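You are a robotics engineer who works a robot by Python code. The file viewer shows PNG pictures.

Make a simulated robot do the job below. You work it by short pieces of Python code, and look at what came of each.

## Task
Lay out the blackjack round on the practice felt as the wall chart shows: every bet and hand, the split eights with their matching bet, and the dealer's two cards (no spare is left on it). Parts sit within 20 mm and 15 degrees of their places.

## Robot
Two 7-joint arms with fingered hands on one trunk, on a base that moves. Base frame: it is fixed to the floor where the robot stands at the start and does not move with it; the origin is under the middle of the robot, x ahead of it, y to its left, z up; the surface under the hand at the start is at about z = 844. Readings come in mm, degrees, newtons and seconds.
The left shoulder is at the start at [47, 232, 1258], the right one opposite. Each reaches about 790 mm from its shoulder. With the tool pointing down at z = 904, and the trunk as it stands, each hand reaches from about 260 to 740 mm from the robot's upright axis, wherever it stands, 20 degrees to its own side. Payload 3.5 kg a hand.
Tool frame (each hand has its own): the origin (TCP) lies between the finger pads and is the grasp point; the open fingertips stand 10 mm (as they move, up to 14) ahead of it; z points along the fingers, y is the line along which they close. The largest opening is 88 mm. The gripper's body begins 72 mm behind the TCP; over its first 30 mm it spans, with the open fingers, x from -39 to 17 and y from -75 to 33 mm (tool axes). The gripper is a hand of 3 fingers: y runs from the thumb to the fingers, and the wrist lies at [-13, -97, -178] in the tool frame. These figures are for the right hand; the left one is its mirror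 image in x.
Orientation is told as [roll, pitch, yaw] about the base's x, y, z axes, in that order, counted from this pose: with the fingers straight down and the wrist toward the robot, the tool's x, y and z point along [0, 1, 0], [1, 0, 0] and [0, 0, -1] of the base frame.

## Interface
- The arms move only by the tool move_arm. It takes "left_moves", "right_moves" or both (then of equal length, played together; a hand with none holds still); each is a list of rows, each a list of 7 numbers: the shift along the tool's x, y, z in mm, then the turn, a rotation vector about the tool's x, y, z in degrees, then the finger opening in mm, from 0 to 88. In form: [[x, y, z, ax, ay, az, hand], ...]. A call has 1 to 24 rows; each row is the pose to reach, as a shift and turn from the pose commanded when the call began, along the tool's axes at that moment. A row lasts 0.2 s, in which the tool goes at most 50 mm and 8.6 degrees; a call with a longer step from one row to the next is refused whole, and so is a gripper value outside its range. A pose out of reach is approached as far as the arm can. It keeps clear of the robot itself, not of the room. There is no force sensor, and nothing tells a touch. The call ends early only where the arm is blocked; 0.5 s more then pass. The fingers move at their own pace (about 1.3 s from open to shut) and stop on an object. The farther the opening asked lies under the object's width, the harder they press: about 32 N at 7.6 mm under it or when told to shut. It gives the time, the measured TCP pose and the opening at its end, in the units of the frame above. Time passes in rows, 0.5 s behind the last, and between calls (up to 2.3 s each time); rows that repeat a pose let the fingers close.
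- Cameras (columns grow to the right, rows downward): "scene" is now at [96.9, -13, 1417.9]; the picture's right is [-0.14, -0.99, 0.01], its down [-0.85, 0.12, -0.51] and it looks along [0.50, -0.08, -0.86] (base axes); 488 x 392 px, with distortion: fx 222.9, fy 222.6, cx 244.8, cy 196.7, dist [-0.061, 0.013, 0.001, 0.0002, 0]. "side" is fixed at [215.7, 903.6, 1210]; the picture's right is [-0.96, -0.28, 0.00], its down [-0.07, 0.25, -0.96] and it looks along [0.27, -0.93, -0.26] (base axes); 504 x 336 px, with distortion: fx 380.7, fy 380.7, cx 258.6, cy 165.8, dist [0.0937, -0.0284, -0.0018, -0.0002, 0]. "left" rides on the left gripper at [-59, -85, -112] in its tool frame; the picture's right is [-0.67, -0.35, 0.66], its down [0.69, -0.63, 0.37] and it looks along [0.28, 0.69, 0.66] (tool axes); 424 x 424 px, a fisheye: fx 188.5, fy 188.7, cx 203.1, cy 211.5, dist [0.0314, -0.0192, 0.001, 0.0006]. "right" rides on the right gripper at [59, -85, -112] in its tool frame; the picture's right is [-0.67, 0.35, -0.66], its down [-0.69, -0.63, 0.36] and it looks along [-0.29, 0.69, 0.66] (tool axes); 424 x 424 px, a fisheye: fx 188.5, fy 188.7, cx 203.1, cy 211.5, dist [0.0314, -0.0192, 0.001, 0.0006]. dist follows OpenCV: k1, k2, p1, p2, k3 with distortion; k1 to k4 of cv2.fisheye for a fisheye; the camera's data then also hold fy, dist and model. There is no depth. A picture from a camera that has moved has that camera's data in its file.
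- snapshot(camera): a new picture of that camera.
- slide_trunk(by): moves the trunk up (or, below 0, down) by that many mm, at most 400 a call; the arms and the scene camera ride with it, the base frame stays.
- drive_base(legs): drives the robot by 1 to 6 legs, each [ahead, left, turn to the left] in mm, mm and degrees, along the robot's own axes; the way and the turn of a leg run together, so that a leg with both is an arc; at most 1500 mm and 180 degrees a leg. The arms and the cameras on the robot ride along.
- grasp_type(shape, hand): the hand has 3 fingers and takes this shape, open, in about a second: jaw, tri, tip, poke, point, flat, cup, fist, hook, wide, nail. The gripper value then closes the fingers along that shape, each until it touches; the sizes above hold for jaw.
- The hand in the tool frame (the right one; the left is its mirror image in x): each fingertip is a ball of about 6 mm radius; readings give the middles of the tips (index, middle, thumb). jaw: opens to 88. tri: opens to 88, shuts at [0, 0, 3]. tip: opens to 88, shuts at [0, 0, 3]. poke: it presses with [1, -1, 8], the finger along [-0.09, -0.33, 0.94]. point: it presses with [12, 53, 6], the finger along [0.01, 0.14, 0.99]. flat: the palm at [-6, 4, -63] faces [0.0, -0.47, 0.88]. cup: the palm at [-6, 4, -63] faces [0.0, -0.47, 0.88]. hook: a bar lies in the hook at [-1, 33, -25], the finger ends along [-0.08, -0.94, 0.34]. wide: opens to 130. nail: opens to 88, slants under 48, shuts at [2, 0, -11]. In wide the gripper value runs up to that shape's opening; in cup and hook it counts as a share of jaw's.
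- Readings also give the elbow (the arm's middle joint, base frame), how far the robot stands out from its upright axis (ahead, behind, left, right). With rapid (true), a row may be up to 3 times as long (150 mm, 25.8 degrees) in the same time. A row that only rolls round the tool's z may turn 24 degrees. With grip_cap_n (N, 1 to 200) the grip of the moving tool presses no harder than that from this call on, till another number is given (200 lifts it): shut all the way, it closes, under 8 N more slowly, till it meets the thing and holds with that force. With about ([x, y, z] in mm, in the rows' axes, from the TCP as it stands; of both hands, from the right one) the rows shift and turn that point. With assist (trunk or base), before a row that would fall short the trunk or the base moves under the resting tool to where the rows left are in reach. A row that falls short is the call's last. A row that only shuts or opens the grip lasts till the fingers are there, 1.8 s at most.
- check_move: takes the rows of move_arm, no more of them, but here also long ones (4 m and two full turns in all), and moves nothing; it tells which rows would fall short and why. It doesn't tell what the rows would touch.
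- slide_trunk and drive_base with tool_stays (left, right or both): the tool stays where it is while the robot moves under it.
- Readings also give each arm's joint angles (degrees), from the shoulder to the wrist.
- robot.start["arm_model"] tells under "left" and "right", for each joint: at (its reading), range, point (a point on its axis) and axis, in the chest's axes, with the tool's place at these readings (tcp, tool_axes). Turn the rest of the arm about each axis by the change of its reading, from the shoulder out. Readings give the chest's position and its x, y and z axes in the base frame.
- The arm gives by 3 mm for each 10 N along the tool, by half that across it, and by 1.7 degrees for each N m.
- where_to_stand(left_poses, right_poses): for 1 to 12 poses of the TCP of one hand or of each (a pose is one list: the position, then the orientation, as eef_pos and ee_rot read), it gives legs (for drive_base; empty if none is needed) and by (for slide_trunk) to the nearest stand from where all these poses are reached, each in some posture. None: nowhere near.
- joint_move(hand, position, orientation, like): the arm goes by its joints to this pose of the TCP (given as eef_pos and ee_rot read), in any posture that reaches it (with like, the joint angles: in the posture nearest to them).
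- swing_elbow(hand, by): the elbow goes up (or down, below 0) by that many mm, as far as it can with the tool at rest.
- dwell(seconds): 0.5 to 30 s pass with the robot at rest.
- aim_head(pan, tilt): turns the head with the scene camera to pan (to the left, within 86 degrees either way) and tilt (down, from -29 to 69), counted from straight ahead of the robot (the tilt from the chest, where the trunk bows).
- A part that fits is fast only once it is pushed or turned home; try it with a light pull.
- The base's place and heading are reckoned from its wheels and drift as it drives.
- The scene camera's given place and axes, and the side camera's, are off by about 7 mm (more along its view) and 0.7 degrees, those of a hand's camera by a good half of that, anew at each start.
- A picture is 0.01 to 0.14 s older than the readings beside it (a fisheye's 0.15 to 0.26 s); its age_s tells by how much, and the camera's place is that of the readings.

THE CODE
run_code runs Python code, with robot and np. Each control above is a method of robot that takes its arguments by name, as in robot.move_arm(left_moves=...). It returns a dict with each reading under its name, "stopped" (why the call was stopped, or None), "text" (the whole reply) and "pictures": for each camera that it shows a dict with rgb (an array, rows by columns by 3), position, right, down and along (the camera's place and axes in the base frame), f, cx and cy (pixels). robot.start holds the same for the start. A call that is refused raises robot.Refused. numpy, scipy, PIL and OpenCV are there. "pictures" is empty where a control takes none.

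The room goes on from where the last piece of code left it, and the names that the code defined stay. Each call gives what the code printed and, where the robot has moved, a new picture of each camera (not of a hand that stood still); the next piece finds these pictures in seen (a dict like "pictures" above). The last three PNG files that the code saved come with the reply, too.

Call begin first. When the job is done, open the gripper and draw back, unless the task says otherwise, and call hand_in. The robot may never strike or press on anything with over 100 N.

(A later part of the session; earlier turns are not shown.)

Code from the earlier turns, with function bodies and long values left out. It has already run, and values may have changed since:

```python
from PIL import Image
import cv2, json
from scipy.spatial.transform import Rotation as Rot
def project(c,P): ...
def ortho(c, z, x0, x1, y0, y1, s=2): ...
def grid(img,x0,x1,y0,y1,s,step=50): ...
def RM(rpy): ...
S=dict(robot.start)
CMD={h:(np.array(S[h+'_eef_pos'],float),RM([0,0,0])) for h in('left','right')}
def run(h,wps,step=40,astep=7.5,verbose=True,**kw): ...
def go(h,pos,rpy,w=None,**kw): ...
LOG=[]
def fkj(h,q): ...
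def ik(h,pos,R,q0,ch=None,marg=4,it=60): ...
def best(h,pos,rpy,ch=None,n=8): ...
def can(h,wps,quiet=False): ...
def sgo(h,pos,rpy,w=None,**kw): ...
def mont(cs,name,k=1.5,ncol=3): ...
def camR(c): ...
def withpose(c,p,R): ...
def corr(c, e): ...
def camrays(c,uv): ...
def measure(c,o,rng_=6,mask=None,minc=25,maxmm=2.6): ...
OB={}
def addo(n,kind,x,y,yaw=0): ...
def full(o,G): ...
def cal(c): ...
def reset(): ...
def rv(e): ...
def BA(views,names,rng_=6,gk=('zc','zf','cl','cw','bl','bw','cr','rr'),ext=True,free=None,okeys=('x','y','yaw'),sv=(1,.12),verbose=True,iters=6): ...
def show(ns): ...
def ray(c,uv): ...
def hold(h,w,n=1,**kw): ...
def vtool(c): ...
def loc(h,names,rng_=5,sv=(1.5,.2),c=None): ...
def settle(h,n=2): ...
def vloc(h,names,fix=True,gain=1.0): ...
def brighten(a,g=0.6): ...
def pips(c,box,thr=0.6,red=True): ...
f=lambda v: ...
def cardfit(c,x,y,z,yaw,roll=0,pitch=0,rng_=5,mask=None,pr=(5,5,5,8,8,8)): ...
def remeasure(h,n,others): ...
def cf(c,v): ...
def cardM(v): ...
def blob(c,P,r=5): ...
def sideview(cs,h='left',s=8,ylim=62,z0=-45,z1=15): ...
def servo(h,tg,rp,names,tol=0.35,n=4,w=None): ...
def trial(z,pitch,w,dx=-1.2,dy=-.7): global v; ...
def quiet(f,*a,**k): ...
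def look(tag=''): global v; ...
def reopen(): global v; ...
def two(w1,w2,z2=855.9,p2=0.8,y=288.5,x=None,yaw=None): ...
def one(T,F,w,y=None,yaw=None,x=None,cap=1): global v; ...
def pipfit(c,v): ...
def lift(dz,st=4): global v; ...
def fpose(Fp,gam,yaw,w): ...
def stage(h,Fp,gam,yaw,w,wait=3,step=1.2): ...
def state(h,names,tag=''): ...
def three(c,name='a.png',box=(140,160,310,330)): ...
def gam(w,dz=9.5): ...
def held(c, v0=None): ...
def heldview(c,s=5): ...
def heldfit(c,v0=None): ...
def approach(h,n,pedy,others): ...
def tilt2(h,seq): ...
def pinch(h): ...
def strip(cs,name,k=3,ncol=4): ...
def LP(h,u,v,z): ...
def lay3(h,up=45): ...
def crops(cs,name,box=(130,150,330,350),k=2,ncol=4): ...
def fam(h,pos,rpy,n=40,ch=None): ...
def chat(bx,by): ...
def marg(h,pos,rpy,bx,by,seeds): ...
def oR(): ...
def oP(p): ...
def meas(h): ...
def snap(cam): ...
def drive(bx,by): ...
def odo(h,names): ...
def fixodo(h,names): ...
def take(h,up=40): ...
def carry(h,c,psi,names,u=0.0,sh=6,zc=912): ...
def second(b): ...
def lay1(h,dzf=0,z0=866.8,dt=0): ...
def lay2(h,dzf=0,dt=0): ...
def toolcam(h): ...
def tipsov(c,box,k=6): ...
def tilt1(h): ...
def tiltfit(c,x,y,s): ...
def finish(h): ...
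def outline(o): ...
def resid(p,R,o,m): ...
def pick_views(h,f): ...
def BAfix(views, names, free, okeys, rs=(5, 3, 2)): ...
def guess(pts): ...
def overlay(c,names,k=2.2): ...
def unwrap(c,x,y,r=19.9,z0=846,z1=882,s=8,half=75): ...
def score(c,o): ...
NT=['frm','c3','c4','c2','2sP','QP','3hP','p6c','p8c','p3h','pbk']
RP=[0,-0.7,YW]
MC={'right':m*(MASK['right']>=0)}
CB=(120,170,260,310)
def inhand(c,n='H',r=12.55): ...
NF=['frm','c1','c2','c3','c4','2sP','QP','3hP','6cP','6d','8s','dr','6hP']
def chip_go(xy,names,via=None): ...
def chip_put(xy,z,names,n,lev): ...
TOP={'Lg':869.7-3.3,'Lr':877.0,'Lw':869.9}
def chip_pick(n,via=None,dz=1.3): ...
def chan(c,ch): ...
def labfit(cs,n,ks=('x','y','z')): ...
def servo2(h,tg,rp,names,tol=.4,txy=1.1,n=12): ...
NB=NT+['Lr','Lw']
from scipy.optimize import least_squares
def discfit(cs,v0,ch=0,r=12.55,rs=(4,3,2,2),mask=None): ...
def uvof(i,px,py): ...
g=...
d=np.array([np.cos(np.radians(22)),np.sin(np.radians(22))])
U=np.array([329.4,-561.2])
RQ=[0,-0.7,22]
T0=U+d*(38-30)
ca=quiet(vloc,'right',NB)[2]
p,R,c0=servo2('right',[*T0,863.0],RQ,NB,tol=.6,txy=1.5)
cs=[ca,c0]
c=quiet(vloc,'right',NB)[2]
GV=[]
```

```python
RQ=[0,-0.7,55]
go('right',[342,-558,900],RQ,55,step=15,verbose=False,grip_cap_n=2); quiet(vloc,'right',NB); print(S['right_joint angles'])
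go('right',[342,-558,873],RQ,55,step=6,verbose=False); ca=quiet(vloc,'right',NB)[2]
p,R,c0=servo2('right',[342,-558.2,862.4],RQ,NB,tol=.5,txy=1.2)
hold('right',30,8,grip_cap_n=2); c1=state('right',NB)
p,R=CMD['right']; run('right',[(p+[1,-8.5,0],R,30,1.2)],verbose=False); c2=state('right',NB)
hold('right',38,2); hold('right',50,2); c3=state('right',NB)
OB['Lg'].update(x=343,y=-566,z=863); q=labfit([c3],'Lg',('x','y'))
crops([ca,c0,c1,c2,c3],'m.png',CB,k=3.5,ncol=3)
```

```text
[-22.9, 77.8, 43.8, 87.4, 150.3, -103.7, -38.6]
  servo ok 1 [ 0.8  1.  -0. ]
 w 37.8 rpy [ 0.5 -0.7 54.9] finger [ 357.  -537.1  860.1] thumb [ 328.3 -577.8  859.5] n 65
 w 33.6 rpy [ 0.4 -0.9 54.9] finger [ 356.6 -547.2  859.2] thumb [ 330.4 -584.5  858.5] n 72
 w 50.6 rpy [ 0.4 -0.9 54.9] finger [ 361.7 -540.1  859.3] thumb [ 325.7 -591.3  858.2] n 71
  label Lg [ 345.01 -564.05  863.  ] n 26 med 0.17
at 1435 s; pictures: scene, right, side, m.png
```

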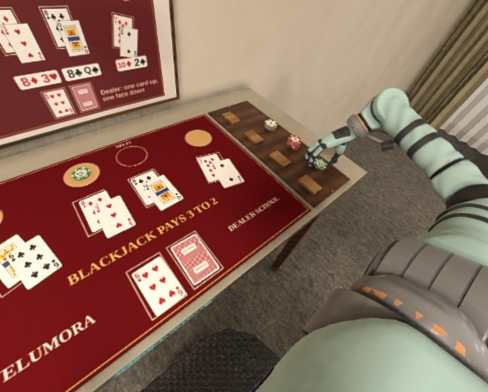

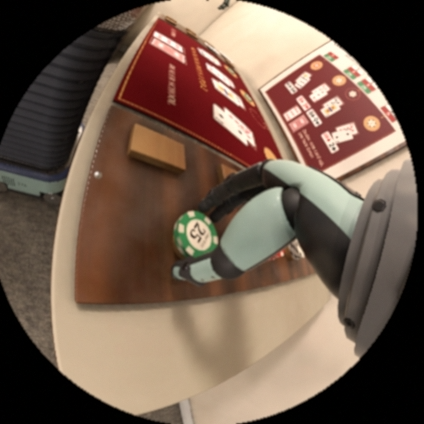

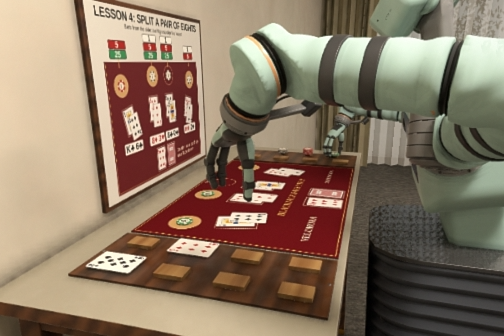

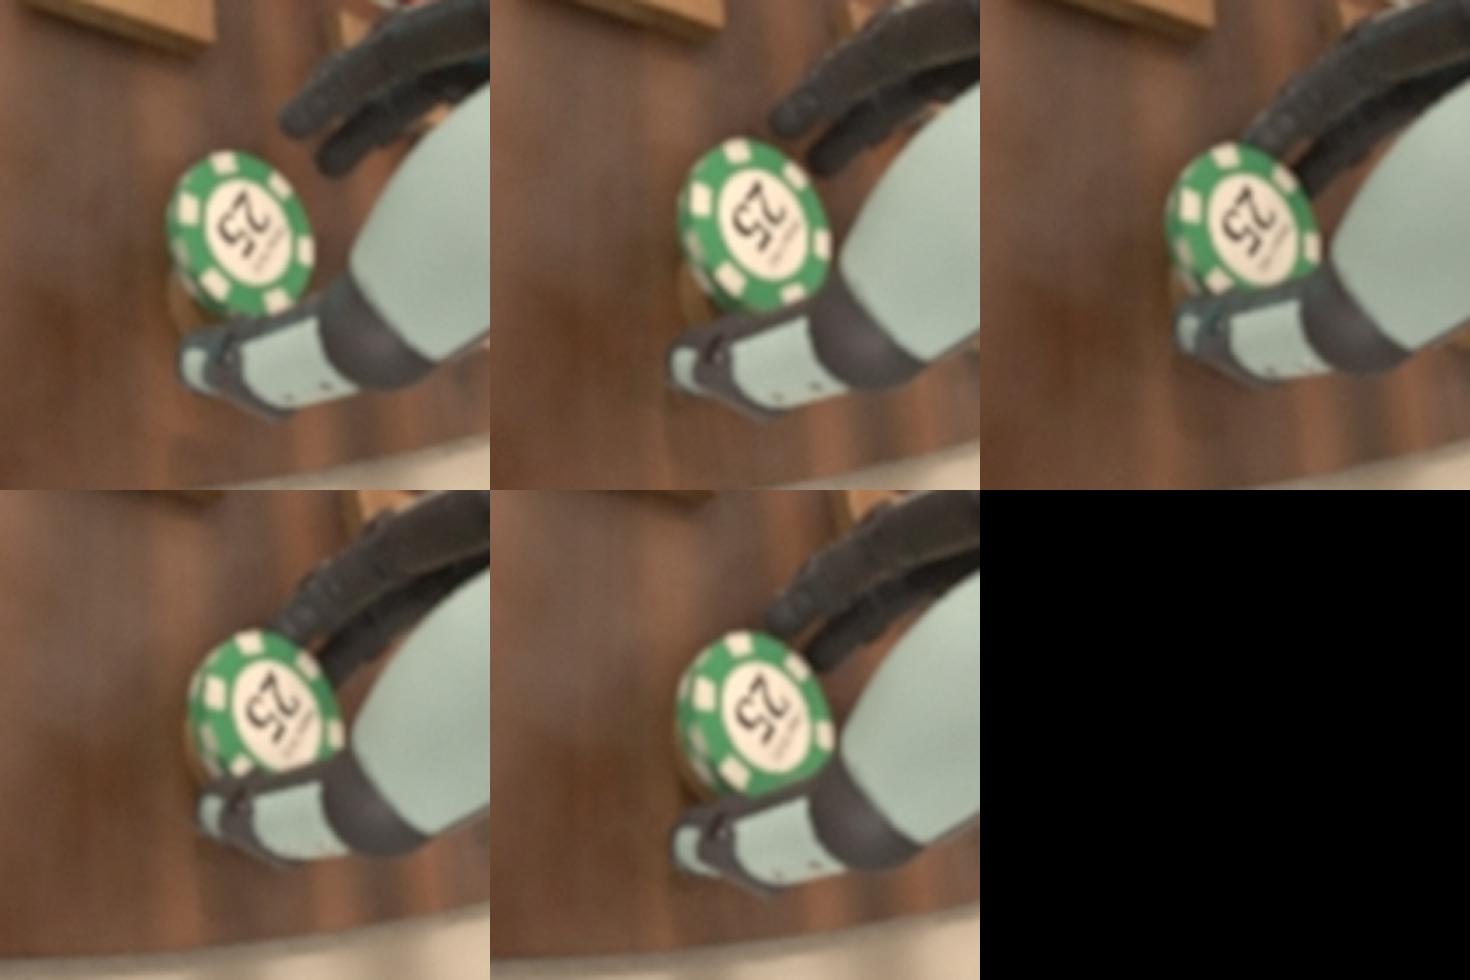

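```python
OB['Lg'].update(q)
p,R=CMD['right']; run('right',[(p+[0,0,8],R,50,3),(p+[0,0,35],R,50,8)],verbose=False)
GV=[]
for pos,yaw in(([325,-545,890],25),([335,-500,890],0),([440,-480,900],25)):
    if sgo('right',pos,[0,0,yaw],60,step=20,verbose=False) is None: continue
    GV.append(quiet(vloc,'right',NB)[2])
q=labfit(GV,'Lg'); 
ims=[]
for c in GV:
    u=project(cal(c),np.array([344,-564,858.])).astype(int); r_=35
    ims.append(cv2.resize(np.pad(c['rgb'],((50,50),(50,50),(0,0)))[u[1]+50-r_:u[1]+50+r_,u[0]+50-r_:u[0]+50+r_],(560,560),interpolation=cv2.INTER_CUBIC)); print(np.round(cal(c)['position']))
Image.fromarray(brighten(np.hstack(ims),.7)).save('m.png')
Image.fromarray(np.hstack([unwrap(c,q['x'],q['y']) for c in GV])).save('u.png')
```

```text
q [-34.2, 66.8, 53.7, 106.4, 126.4, -82.5, -13.7] elbow [-30.5, -522.1, 1023.8]
   q [-41.7, 67.0, 54.8, 124.2, 100.6, -69.6, 25.4] elbow [-51.5, -519.5, 1040.4]
   q [-19.0, 87.9, 31.7, 103.3, 121.1, -65.2, -4.5] elbow [65.7, -545.5, 1078.3]
  label Lg [ 344.   -563.79  864.71] n 45 med 0.19
[ 225. -532.  994.]
[ 248. -449.  996.]
[ 340. -470. 1005.]
at 1443 s; pictures: scene, right, side, m.png, u.png
```

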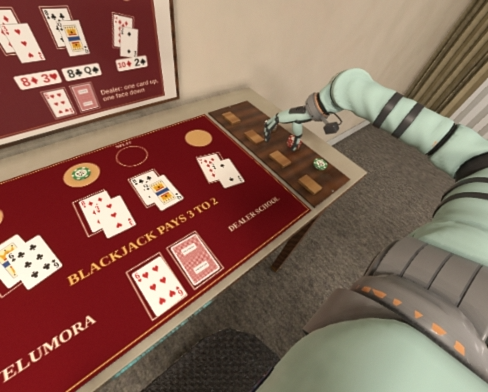

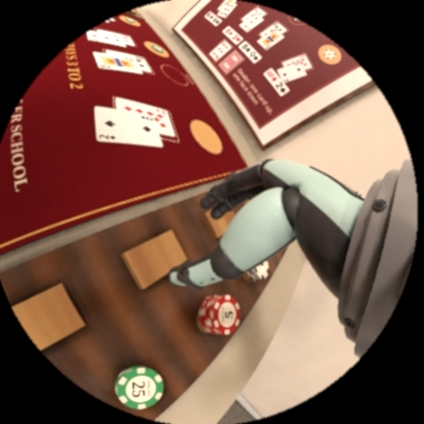

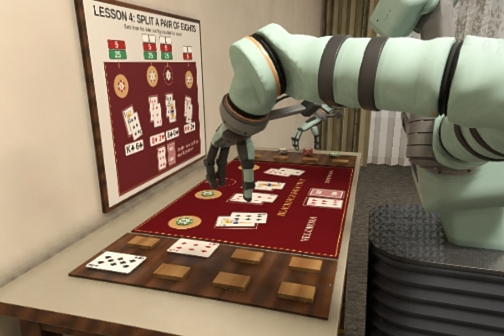

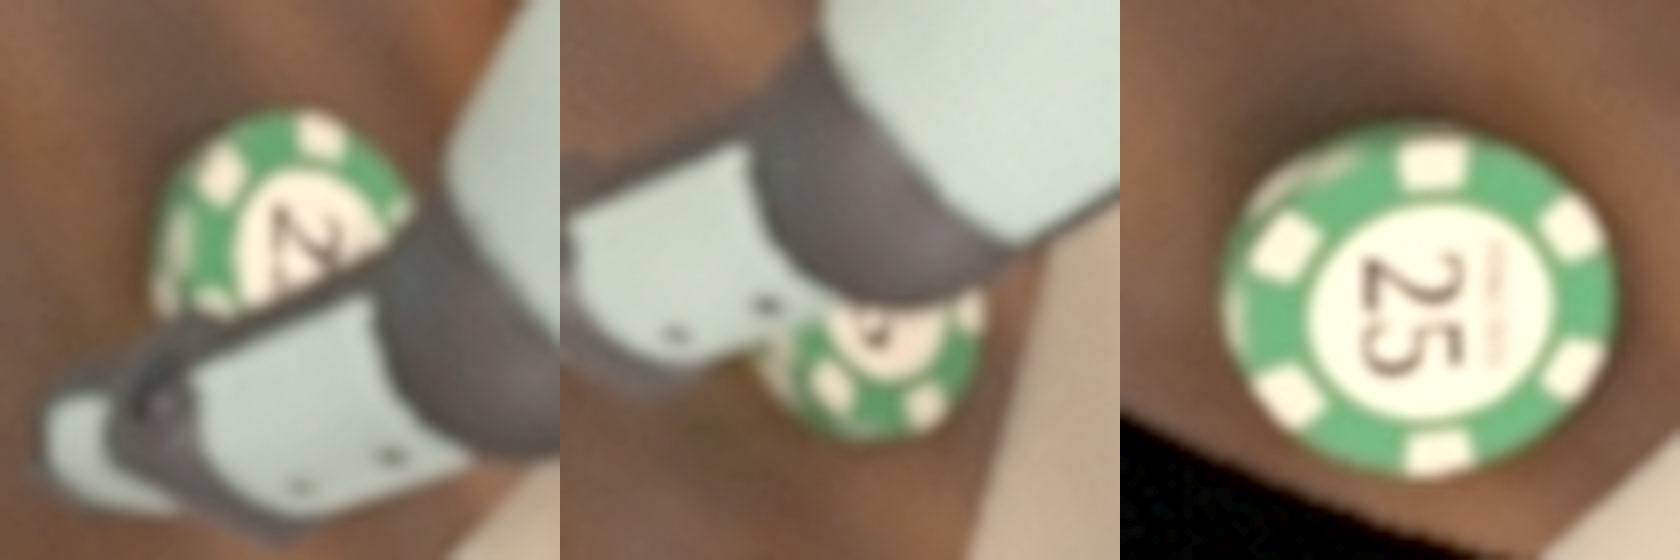

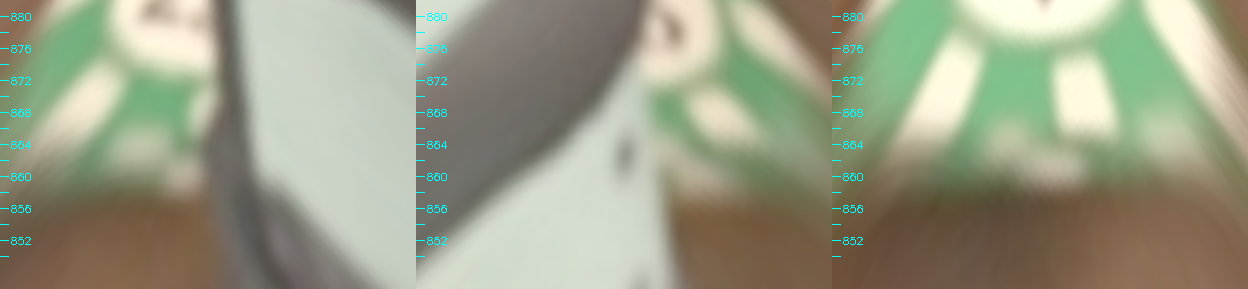

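```python
def chip_pick(n,via=None,dz=1.1,bias=(0,-1.0)):
    o=OB[n]; o['z']=TOP[n]; others=[k for k in('Lg','Lr','Lw') if k!=n]; NB=NT+others
    p,R=CMD['right']
    if p[2]<904: go('right',[p[0],p[1],908],RP,48,step=10,verbose=False)
    for q in (via or [])+[[o['x'],o['y'],908]]:
        if sgo('right',q,RP,52,step=30,verbose=False) is None: raise RuntimeError('reach')
    quiet(vloc,'right',NB); go('right',[o['x'],o['y'],900],RP,52,step=8,verbose=False); ca=quiet(vloc,'right',NB)[2]
    go('right',[o['x'],o['y'],o['z']+14],RP,52,step=8,verbose=False); cb=quiet(vloc,'right',NB)[2]
    labfit([ca,cb],n); q=labfit([ca,cb],n,('x','y')); assert np.hypot(q['x']-o['x'],q['y']-o['y'])<3.5; o.update(q)
    x,y=o['x']+bias[0],o['y']+bias[1]
    go('right',[x,y,o['z']+5],RP,47,step=4,verbose=False,grip_cap_n=2.5); quiet(vloc,'right',NB)
    p,R,c0=servo2('right',[x,y,o['z']+dz],RP,NB)
    hold('right',30,6,grip_cap_n=2.5); c1=state('right',NB); e=vtool(c1)[0][2]-o['z']; print('  grip height over top',round(e,2))
    if e>2.1 or S['right_width']>38:
        crops([c0,c1],'m.png',CB,k=3.5,ncol=2); raise RuntimeError('check grip')
    p,R=CMD['right']; run('right',[(p+[0,0,8],R,30,2)],verbose=False); c2=state('right',NB)
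    assert S['right_width']>31.5
    p,R=CMD['right']; run('right',[(p+[0,0,34],R,30,6)],verbose=False); c3=state('right',NB); inhand(c3,r=o['r'])
    TOP[n]-=3.3; o['z']=TOP[n]; labfit([c3],n); q=labfit([c3],n,('x','y'))
    if q is not None: o.update(q)
    crops([c0,c1,c2,c3],'m.png',CB,k=3.5,ncol=4); return c3
TOP['Lg']=863.1; OB['Lg'].update(x=344.7,y=-564)
c=chip_pick('Lg')
```

```text
q [-30.8, 72.0, 52.5, 98.2, 130.6, -84.6, -15.8] elbow [-5.7, -531.7, 1034.8]
  label Lg [ 345.61 -563.85  862.78] n 53 med 0.21
  label Lg [ 345.36 -563.84  863.1 ] n 53 med 0.22
  servo ok 1 [ 0.8  0.  -0.4]
 w 35.3 rpy [ 0.1 -0.6 25.3] finger [ 367.8 -554.7  861. ] thumb [ 325.  -574.8  860.5] n 111
  grip height over top 0.61
 w 33.2 rpy [ 0.1 -0.6 25.3] finger [ 366.6 -555.2  868.6] thumb [ 325.7 -574.5  868.1] n 113
 w 33.2 rpy [-0.  -0.7 25.1] finger [ 365.5 -555.7  902.7] thumb [ 324.5 -574.9  902.1] n 125
  chip top centre in tool [1.4 1.1 0.7] w 33.2
  label Lg [ 346.44 -563.77  859.26] n 30 med 0.19
  label Lg [ 346.08 -563.74  859.8 ] n 30 med 0.17
at 1457 s; pictures: scene, right, side, m.png
```

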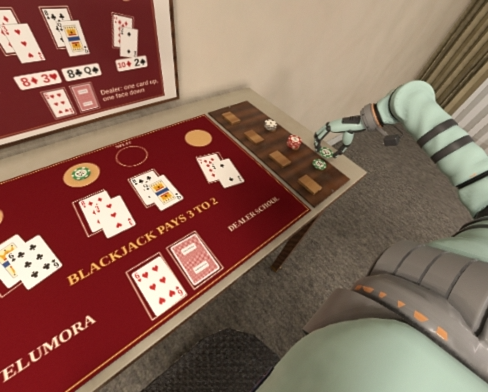

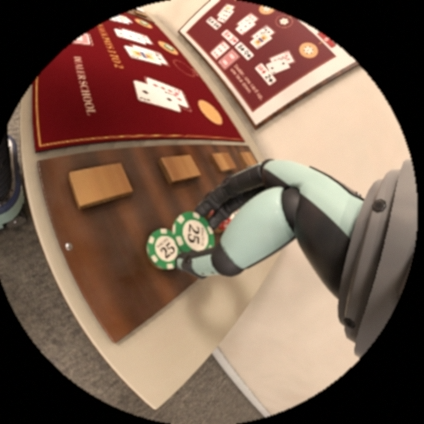

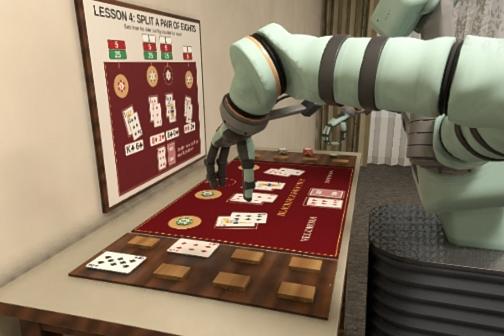

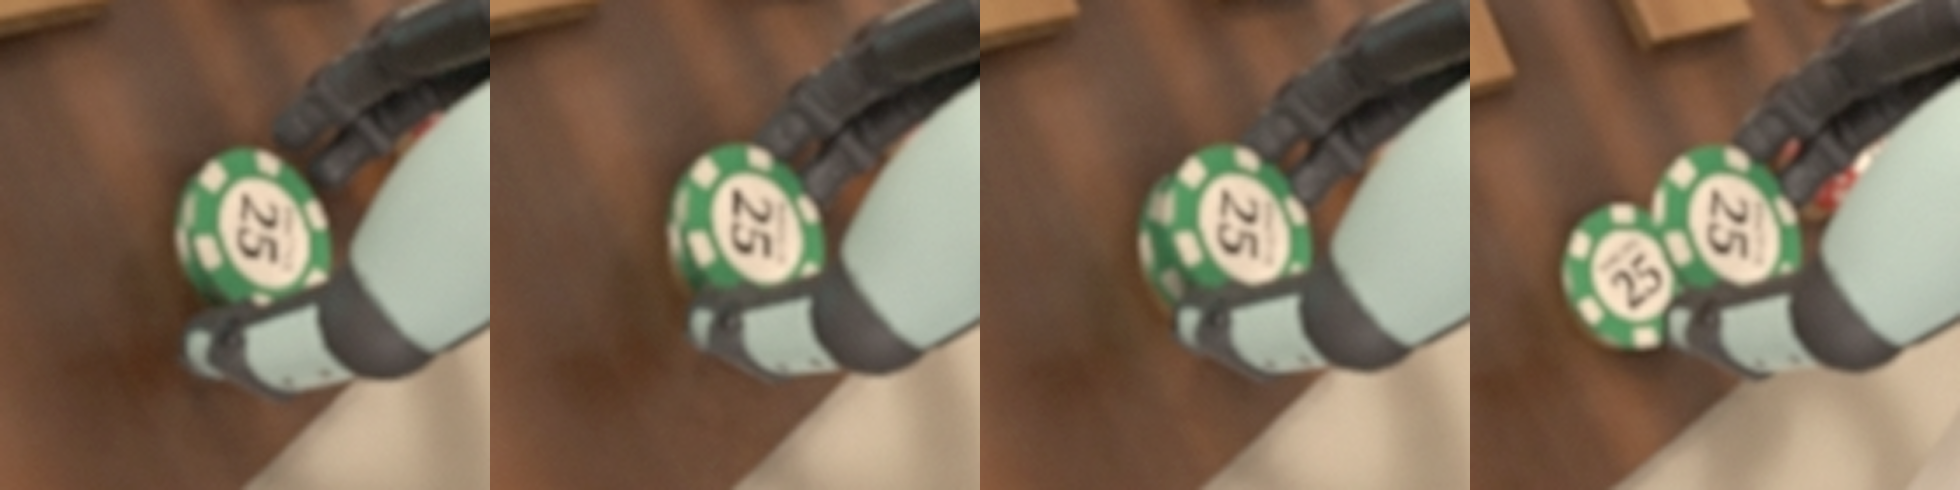

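```python
c=chip_go((646.9,-158),NF,via=[[500,-400,908]]); inhand(c)
cs=chip_put((646.9,-158),854.8,NF,'s3',0); OB['s3']['ch']=0; OB['s3']=labfit(cs[1:],'s3',('x','y')); crops(cs,'a.png',CB,k=3.5,ncol=3)
c=chip_pick('Lr',via=[[540,-400,912]],dz=0.9)
```

```text
q [19.3, 100.0, -10.1, 107.7, 114.7, -52.7, 8.8] elbow [137.1, -536.5, 1119.5]
   q [73.4, 51.5, -42.7, 88.9, 85.4, -82.5, 45.5] elbow [347.1, -399.2, 1016.0]
  vis [ 644.3 -159.9  904.7] [-0.25 -0.43 25.2 ] d [-2.6 -1.9 -0.3] [-0.3  0.1  0.2] n 100 read [647.2, -166.1, 903.7] w 32.9
  chip top centre in tool [1.8 0.7 0.4] w 32.9
  vis [ 645.7 -159.2  855.5] [-0.18 -0.42 24.78] d [-0.8 -0.9  0.7] [-0.3  0.2 -0.2] n 70 read [649.1, -164.4, 854.9] w 32.9
  vis [ 646.7 -158.4  855.4] [-0.04 -0.87 24.76] d [ 0.2 -0.1  0.6] [ 0.  -0.2 -0.2] n 64 read [649.3, -163.9, 855.3] w 32.9
 w 48.3 rpy [-0.  -0.9 24.7] finger [ 674.3 -145.6  852.5] thumb [ 619.5 -170.8  851.5] n 63
  label s3 [ 648.02 -155.63  849.6 ] n 58 med 0.23
   q [36.4, 88.3, -18.3, 99.0, 111.4, -65.1, 11.4] elbow [177.2, -533.8, 1070.4]
   q [-9.5, 90.2, 21.7, 82.2, 135.3, -70.4, -23.2] elbow [89.5, -547.6, 1081.2]
  label Lr [ 447.46 -562.9   877.02] n 50 med 0.19
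  label Lr [ 447.48 -562.9   877.  ] n 50 med 0.19
  servo ok 4 [-0.2 -0.5  0.1]
 w 34.4 rpy [-0.1 -0.6 24.8] finger [ 468.4 -554.6  875.1] thumb [ 426.3 -574.1  874.6] n 179
  grip height over top 0.83
 w 33.9 rpy [-0.1 -0.6 24.9] finger [ 468.1 -555.1  883.5] thumb [ 426.4 -574.4  883. ] n 179
 w 33.9 rpy [-0.2 -0.6 24.9] finger [ 468.1 -554.7  917. ] thumb [ 426.5 -574.   916.6] n 189
  chip top centre in tool [ 2.2 -1.4 -0.3] w 33.9
  label Lr [ 447.22 -563.    873.13] n 31 med 0.21
  label Lr [ 446.85 -562.96  873.7 ] n 30 med 0.19
at 1496 s; pictures: scene, right, side, a.png, m.png
```

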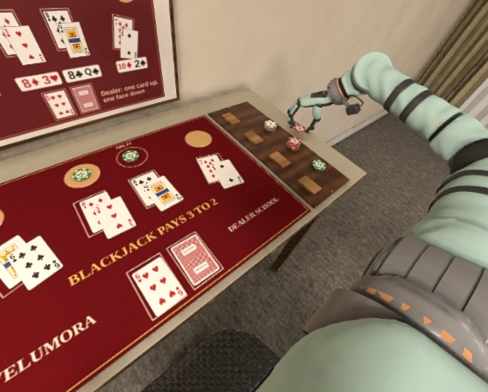

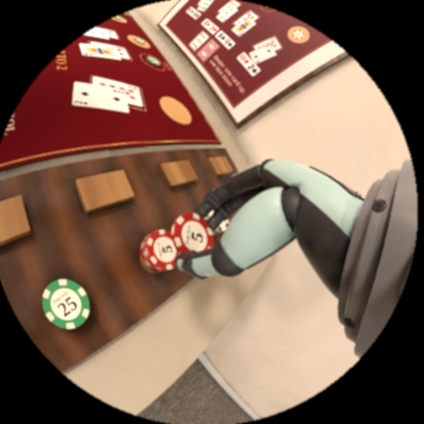

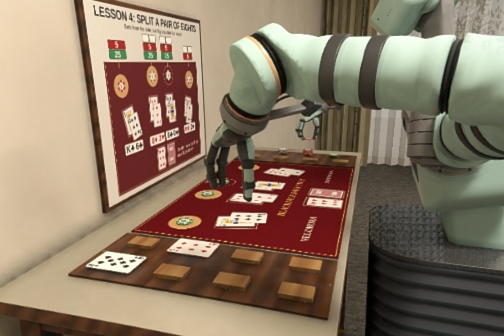

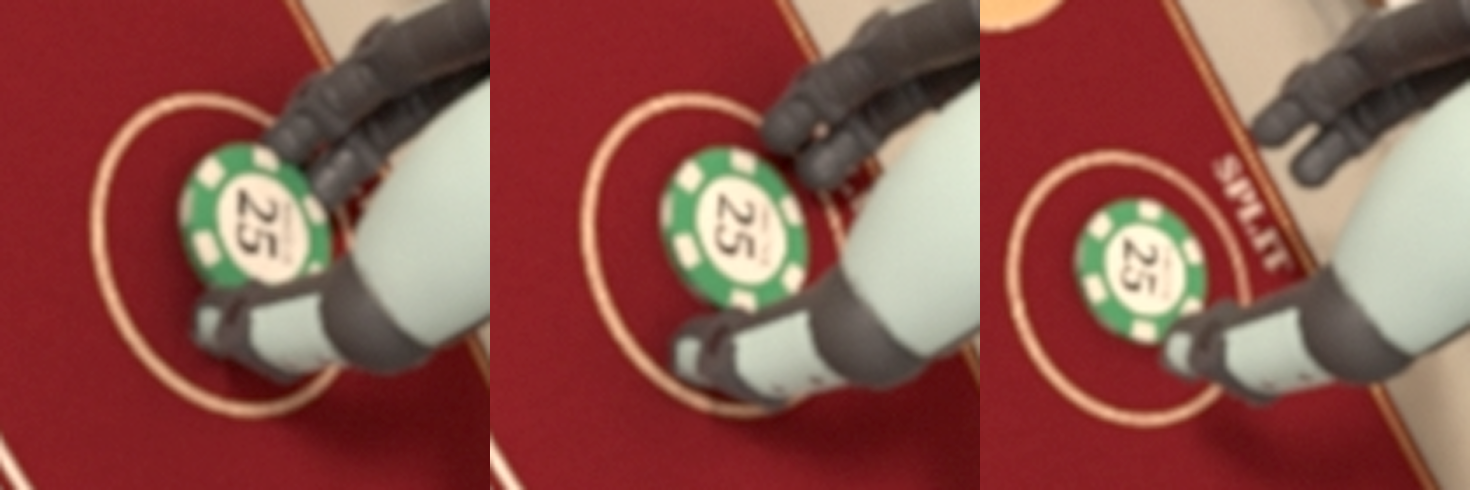

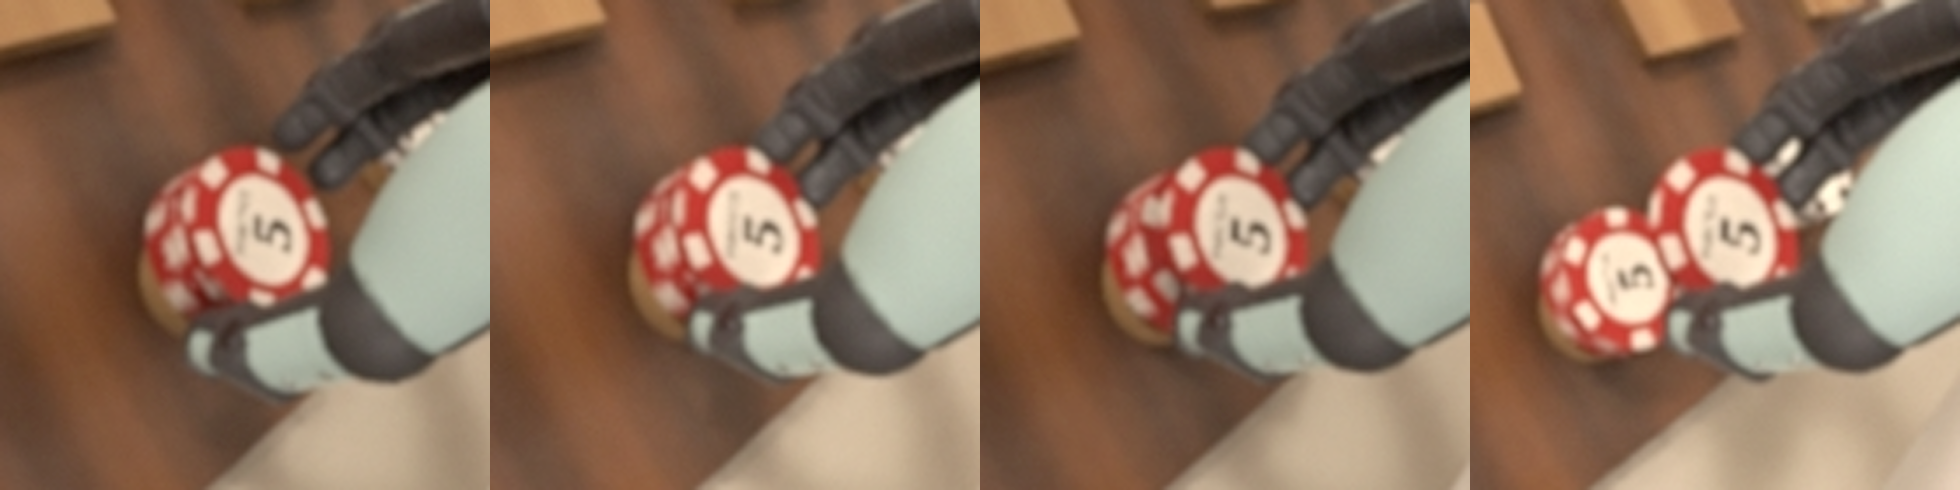

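```python
def chip_put(xy,z,names,n,lev,ch=1):
    x,y=xy[0]-1.1,xy[1]-1.4
    go('right',[x,y,z+10],RP,step=8,verbose=False); quiet(vloc,'right',names)
    servo2('right',[x,y,z+3],RP,names,tol=.7,txy=1.0,n=6)
    go('right',[x,y,z],RP,step=2,verbose=False); c0=quiet(vloc,'right',names,fix=False)[2]; print('  release at',np.round(vtool(c0)[0],1))
    hold('right',38,2); hold('right',48,2); c1=state('right',names)
    p,R=CMD['right']; run('right',[(p+[0,0,8],R,48,3),(p+[0,0,40],R,48,10)],verbose=False); p,R,c2=quiet(vloc,'right',names)
    OB[n]=dict(kind='lab',x=xy[0],y=xy[1],z=846.3+3.3*(lev+1),r=12.55,yaw=0,ch=ch); return c0,c1,c2
NF=['frm','c1','c2','c3','c4','2sP','QP','3hP','6cP','6d','8s','dr','6hP','p6c','p3h','p8c']
c=chip_go((622,-344.5),NF); inhand(c)
cs=chip_put((622,-344.5),854.7,NF,'s4',0); OB['s4']=labfit(cs[1:],'s4',('x','y')); crops(cs,'a.png',CB,k=3.5,ncol=3)
c=chip_pick('Lr',dz=0.9)
```

```text
q [58.2, 71.8, -31.8, 86.7, 101.6, -73.6, 18.7] elbow [261.0, -487.1, 1039.1]
  vis [ 619.3 -345.8  904.9] [ 0.02 -1.05 25.15] d [-2.7 -1.3 -0.1] [ 0.2 -0.3  0.2] n 146 read [622.1, -350.5, 904.4] w 29.7
  NOT IN HAND?
  servo ok 5 [-0.3  0.6 -0.4]
  release at [ 621.6 -346.3  855.3]
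 w 46.1 rpy [-0.1 -0.8 25. ] finger [ 647.8 -333.9  852.1] thumb [ 595.1 -358.4  851.3] n 94
no label
   q [-17.0, 92.0, 27.7, 84.8, 135.7, -68.3, -21.9] elbow [85.8, -544.3, 1092.1]
  label Lr [ 447.03 -563.41  872.89] n 51 med 0.21
  label Lr [ 446.41 -563.4   873.7 ] n 51 med 0.2
  servo ok 1 [-0.6 -0.2  0. ]
 w 34.5 rpy [ 0.1 -0.7 25.1] finger [ 467.  -554.7  871.9] thumb [ 424.8 -574.4  871.4] n 177
  grip height over top 0.97
 w 33.5 rpy [ 0.1 -0.6 25.1] finger [ 466.4 -556.1  880. ] thumb [ 425.2 -575.4  879.5] n 181
 w 33.5 rpy [ 0.  -0.6 25.1] finger [ 466.5 -555.2  914.7] thumb [ 425.3 -574.5  914.3] n 188
  chip top centre in tool [ 1.9 -0.9 -0.2] w 33.5
  label Lr [ 446.97 -562.63  869.57] n 30 med 0.2
  label Lr [ 446.43 -562.59  870.4 ] n 30 med 0.18
at 1529 s; pictures: scene, side, a.png, m.png
```

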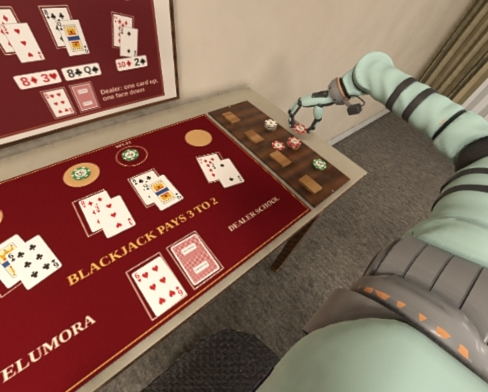

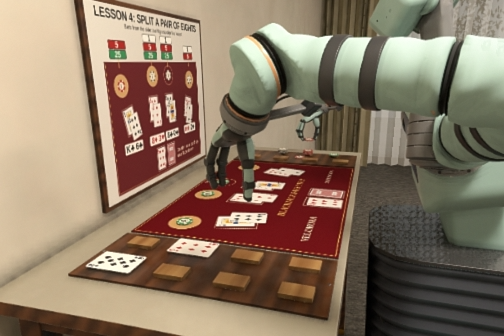

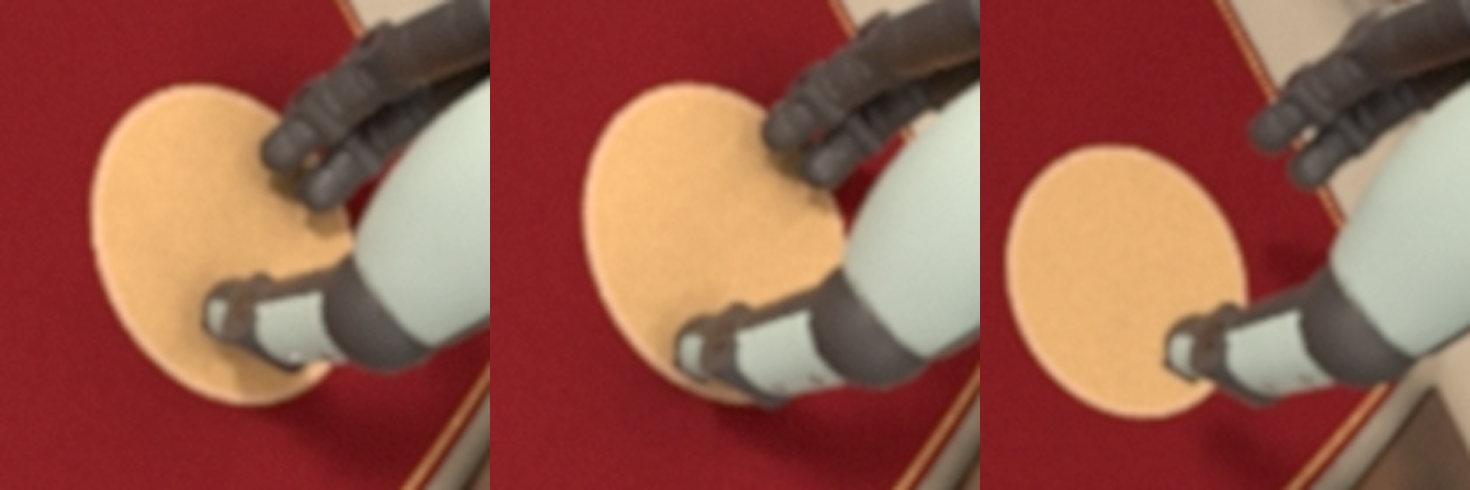

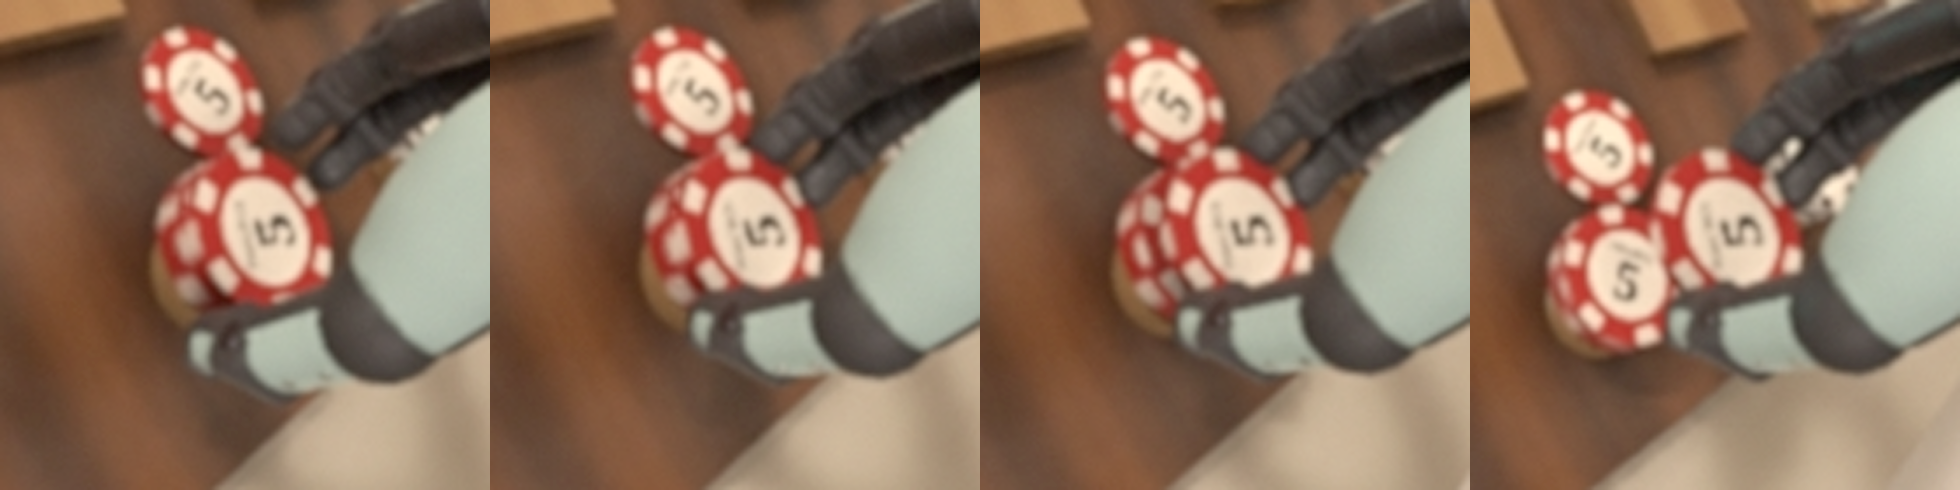

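```python
def byt(t,zmin=895): 
    L=[c for c in LOG if c['name']=='right' and abs(c['S']['time_s']-t)<1.2]; return L[-1]
L=[byt(t) for t in(1283,1322,1368,1457,1496,1529)]
for c in L:
    p,R=vtool(c); print(c['S']['time_s'],c['S']['right_width'],c['S']['right_fingertips'])
crops(L,'m.png',(165,190,235,285),k=8,ncol=3)
# chip pose in tool frame, from label and rim
def toolview(c):
    k=dict(cal(c)); p,R=vtool(c); F=np.diag([1,-1,-1.]); M=F@R.T
    return withpose(k,M@(k['position']-p),M@camR(k))
for c,ch in zip(L,(0,0,0,0,1,1)):
    k=toolview(c); k['g']=c['rgb'][...,ch].astype(np.float32); out=[]
    o=dict(kind='lab',x=.7,y=-.7,z=-1,r=12.55,yaw=0); v=np.array([.7,-1,12.55,0,0])
    for r_ in(3,2):
        def rel(v):
            M=Rot.from_euler('xy',v[3:],degrees=True).as_matrix(); return M.T@(k['position']-[v[0],-.7,v[1]]),M.T@camR(k)
        oo=lambda v:dict(o,x=0,y=0,z=0,r=v[2]); m=measure(withpose(k,*rel(v)),oo(v),r_,mask=MC['right'])
        v=least_squares(lambda x:np.r_[resid(*rel(x),oo(x),m),x[3:]*.02],v,loss='cauchy',f_scale=.3).x
    print('x',round(v[0],2),'ztop',round(-v[1],2),'r',round(v[2],2),'tilt',np.round(v[3:],1),len(m['idx']))
```

```text
1282.9 33.2 [[8.0, 22.8, 4.0], [-8.1, 21.8, 2.8], [1.5, -24.1, 2.5]]
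1322.4 35.0 [[8.2, 23.6, 2.8], [-8.5, 21.7, 3.0], [0.1, -25.5, 3.5]]
1367.7 34.3 [[6.5, 23.4, 4.0], [-7.0, 21.9, 3.1], [0.4, -24.3, 1.5]]
1457.2 33.2 [[7.3, 22.2, 4.3], [-6.9, 22.4, 3.5], [0.0, -23.8, 3.9]]
1495.6 33.9 [[6.9, 23.1, 3.1], [-6.9, 22.2, 2.6], [0.4, -25.6, 3.0]]
1528.9 33.5 [[8.4, 23.0, 3.7], [-6.9, 23.0, 3.2], [0.3, -24.0, 3.0]]
x 1.17 ztop 0.88 r 12.26 tilt [0.1 2.8] 26
x 0.43 ztop 0.29 r 12.28 tilt [-1.1 -0.3] 26
x 0.86 ztop 1.92 r 12.38 tilt [ 1.3 -0.8] 27
x 1.61 ztop 0.21 r 12.49 tilt [0.9 0.6] 28
x 1.12 ztop 2.1 r 12.55 tilt [-2.3 -0.4] 27
x 1.21 ztop 1.69 r 12.28 tilt [-2.   4.3] 26
at 1529 s; pictures: m.png
```

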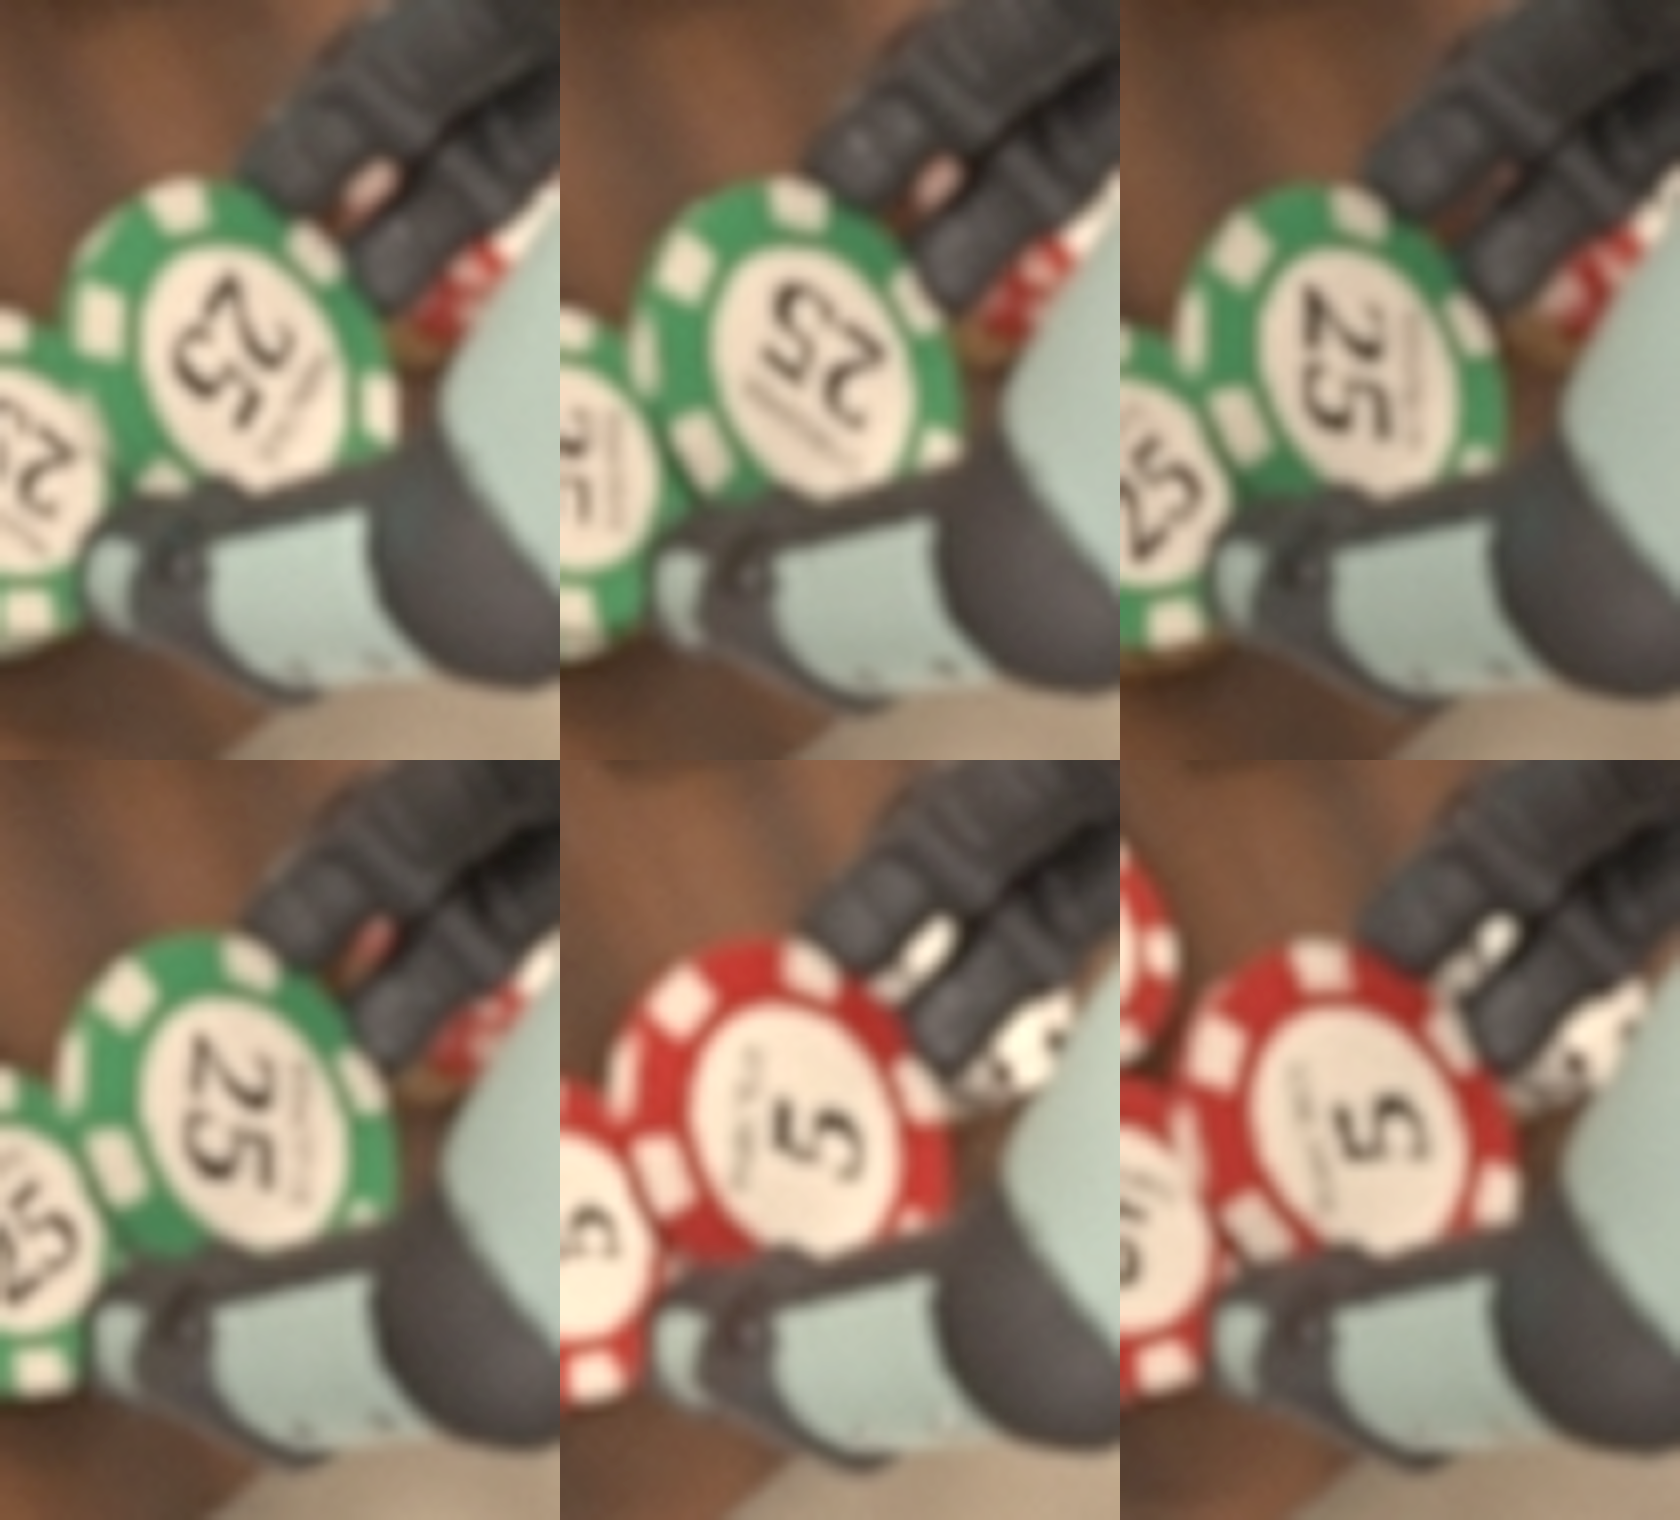

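```python
NB=NT+['Lg','Lw']
run('right',[([445.8,-564.2,882],RM(RP),30,10),([445.8,-564.2,876],RM(RP),30,3)],verbose=False); c0=snap('right')
hold('right',38,2); hold('right',47,2); c1=state('right',NB); loc('right',NB,c=c0); print(vtool(c0)[0])
TOP['Lr']=876.0-3.3; OB['Lr']['z']=TOP['Lr']; labfit([c1],'Lr'); OB['Lr'].update(labfit([c1],'Lr',('x','y')))
def ztop(c,ch,r=12.4):
    k=toolview(c); k['g']=c['rgb'][...,ch].astype(np.float32); o=dict(kind='lab',x=0,y=0,z=0,r=r,yaw=0); v=np.array([.9,-1.])
    rel=lambda v:(k['position']-[v[0],-.7,v[1]],camR(k))
    for r_ in(3,2):
        m=measure(withpose(k,*rel(v)),o,r_,mask=MC['right'])
        if m is None or len(m['idx'])<14: print('  no chip seen in hand'); return None
        v=least_squares(lambda x:resid(*rel(x),o,m),v,loss='cauchy',f_scale=.3).x
    return round(-v[1],2)
print([ztop(c,ch) for c,ch in zip(L+[c0],(0,0,0,0,1,1,1))])
crops([c0,c1],'m.png',CB,k=4,ncol=2)
```

```text
w 46.5 rpy [ 0.  -0.6 25.1] finger [ 471.5 -552.1  874.3] thumb [ 418.5 -576.9  873.6] n 175
[ 444.91153935 -564.31436219  878.22926396]
  label Lr [ 446.07 -563.27  873.23] n 26 med 0.19
  label Lr [ 446.56 -563.26  872.7 ] n 26 med 0.22
[np.float64(0.99), np.float64(0.3), np.float64(1.93), np.float64(0.18), np.float64(1.94), np.float64(1.76), np.float64(5.15)]
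at 1533 s; pictures: scene, right, side, m.png
```

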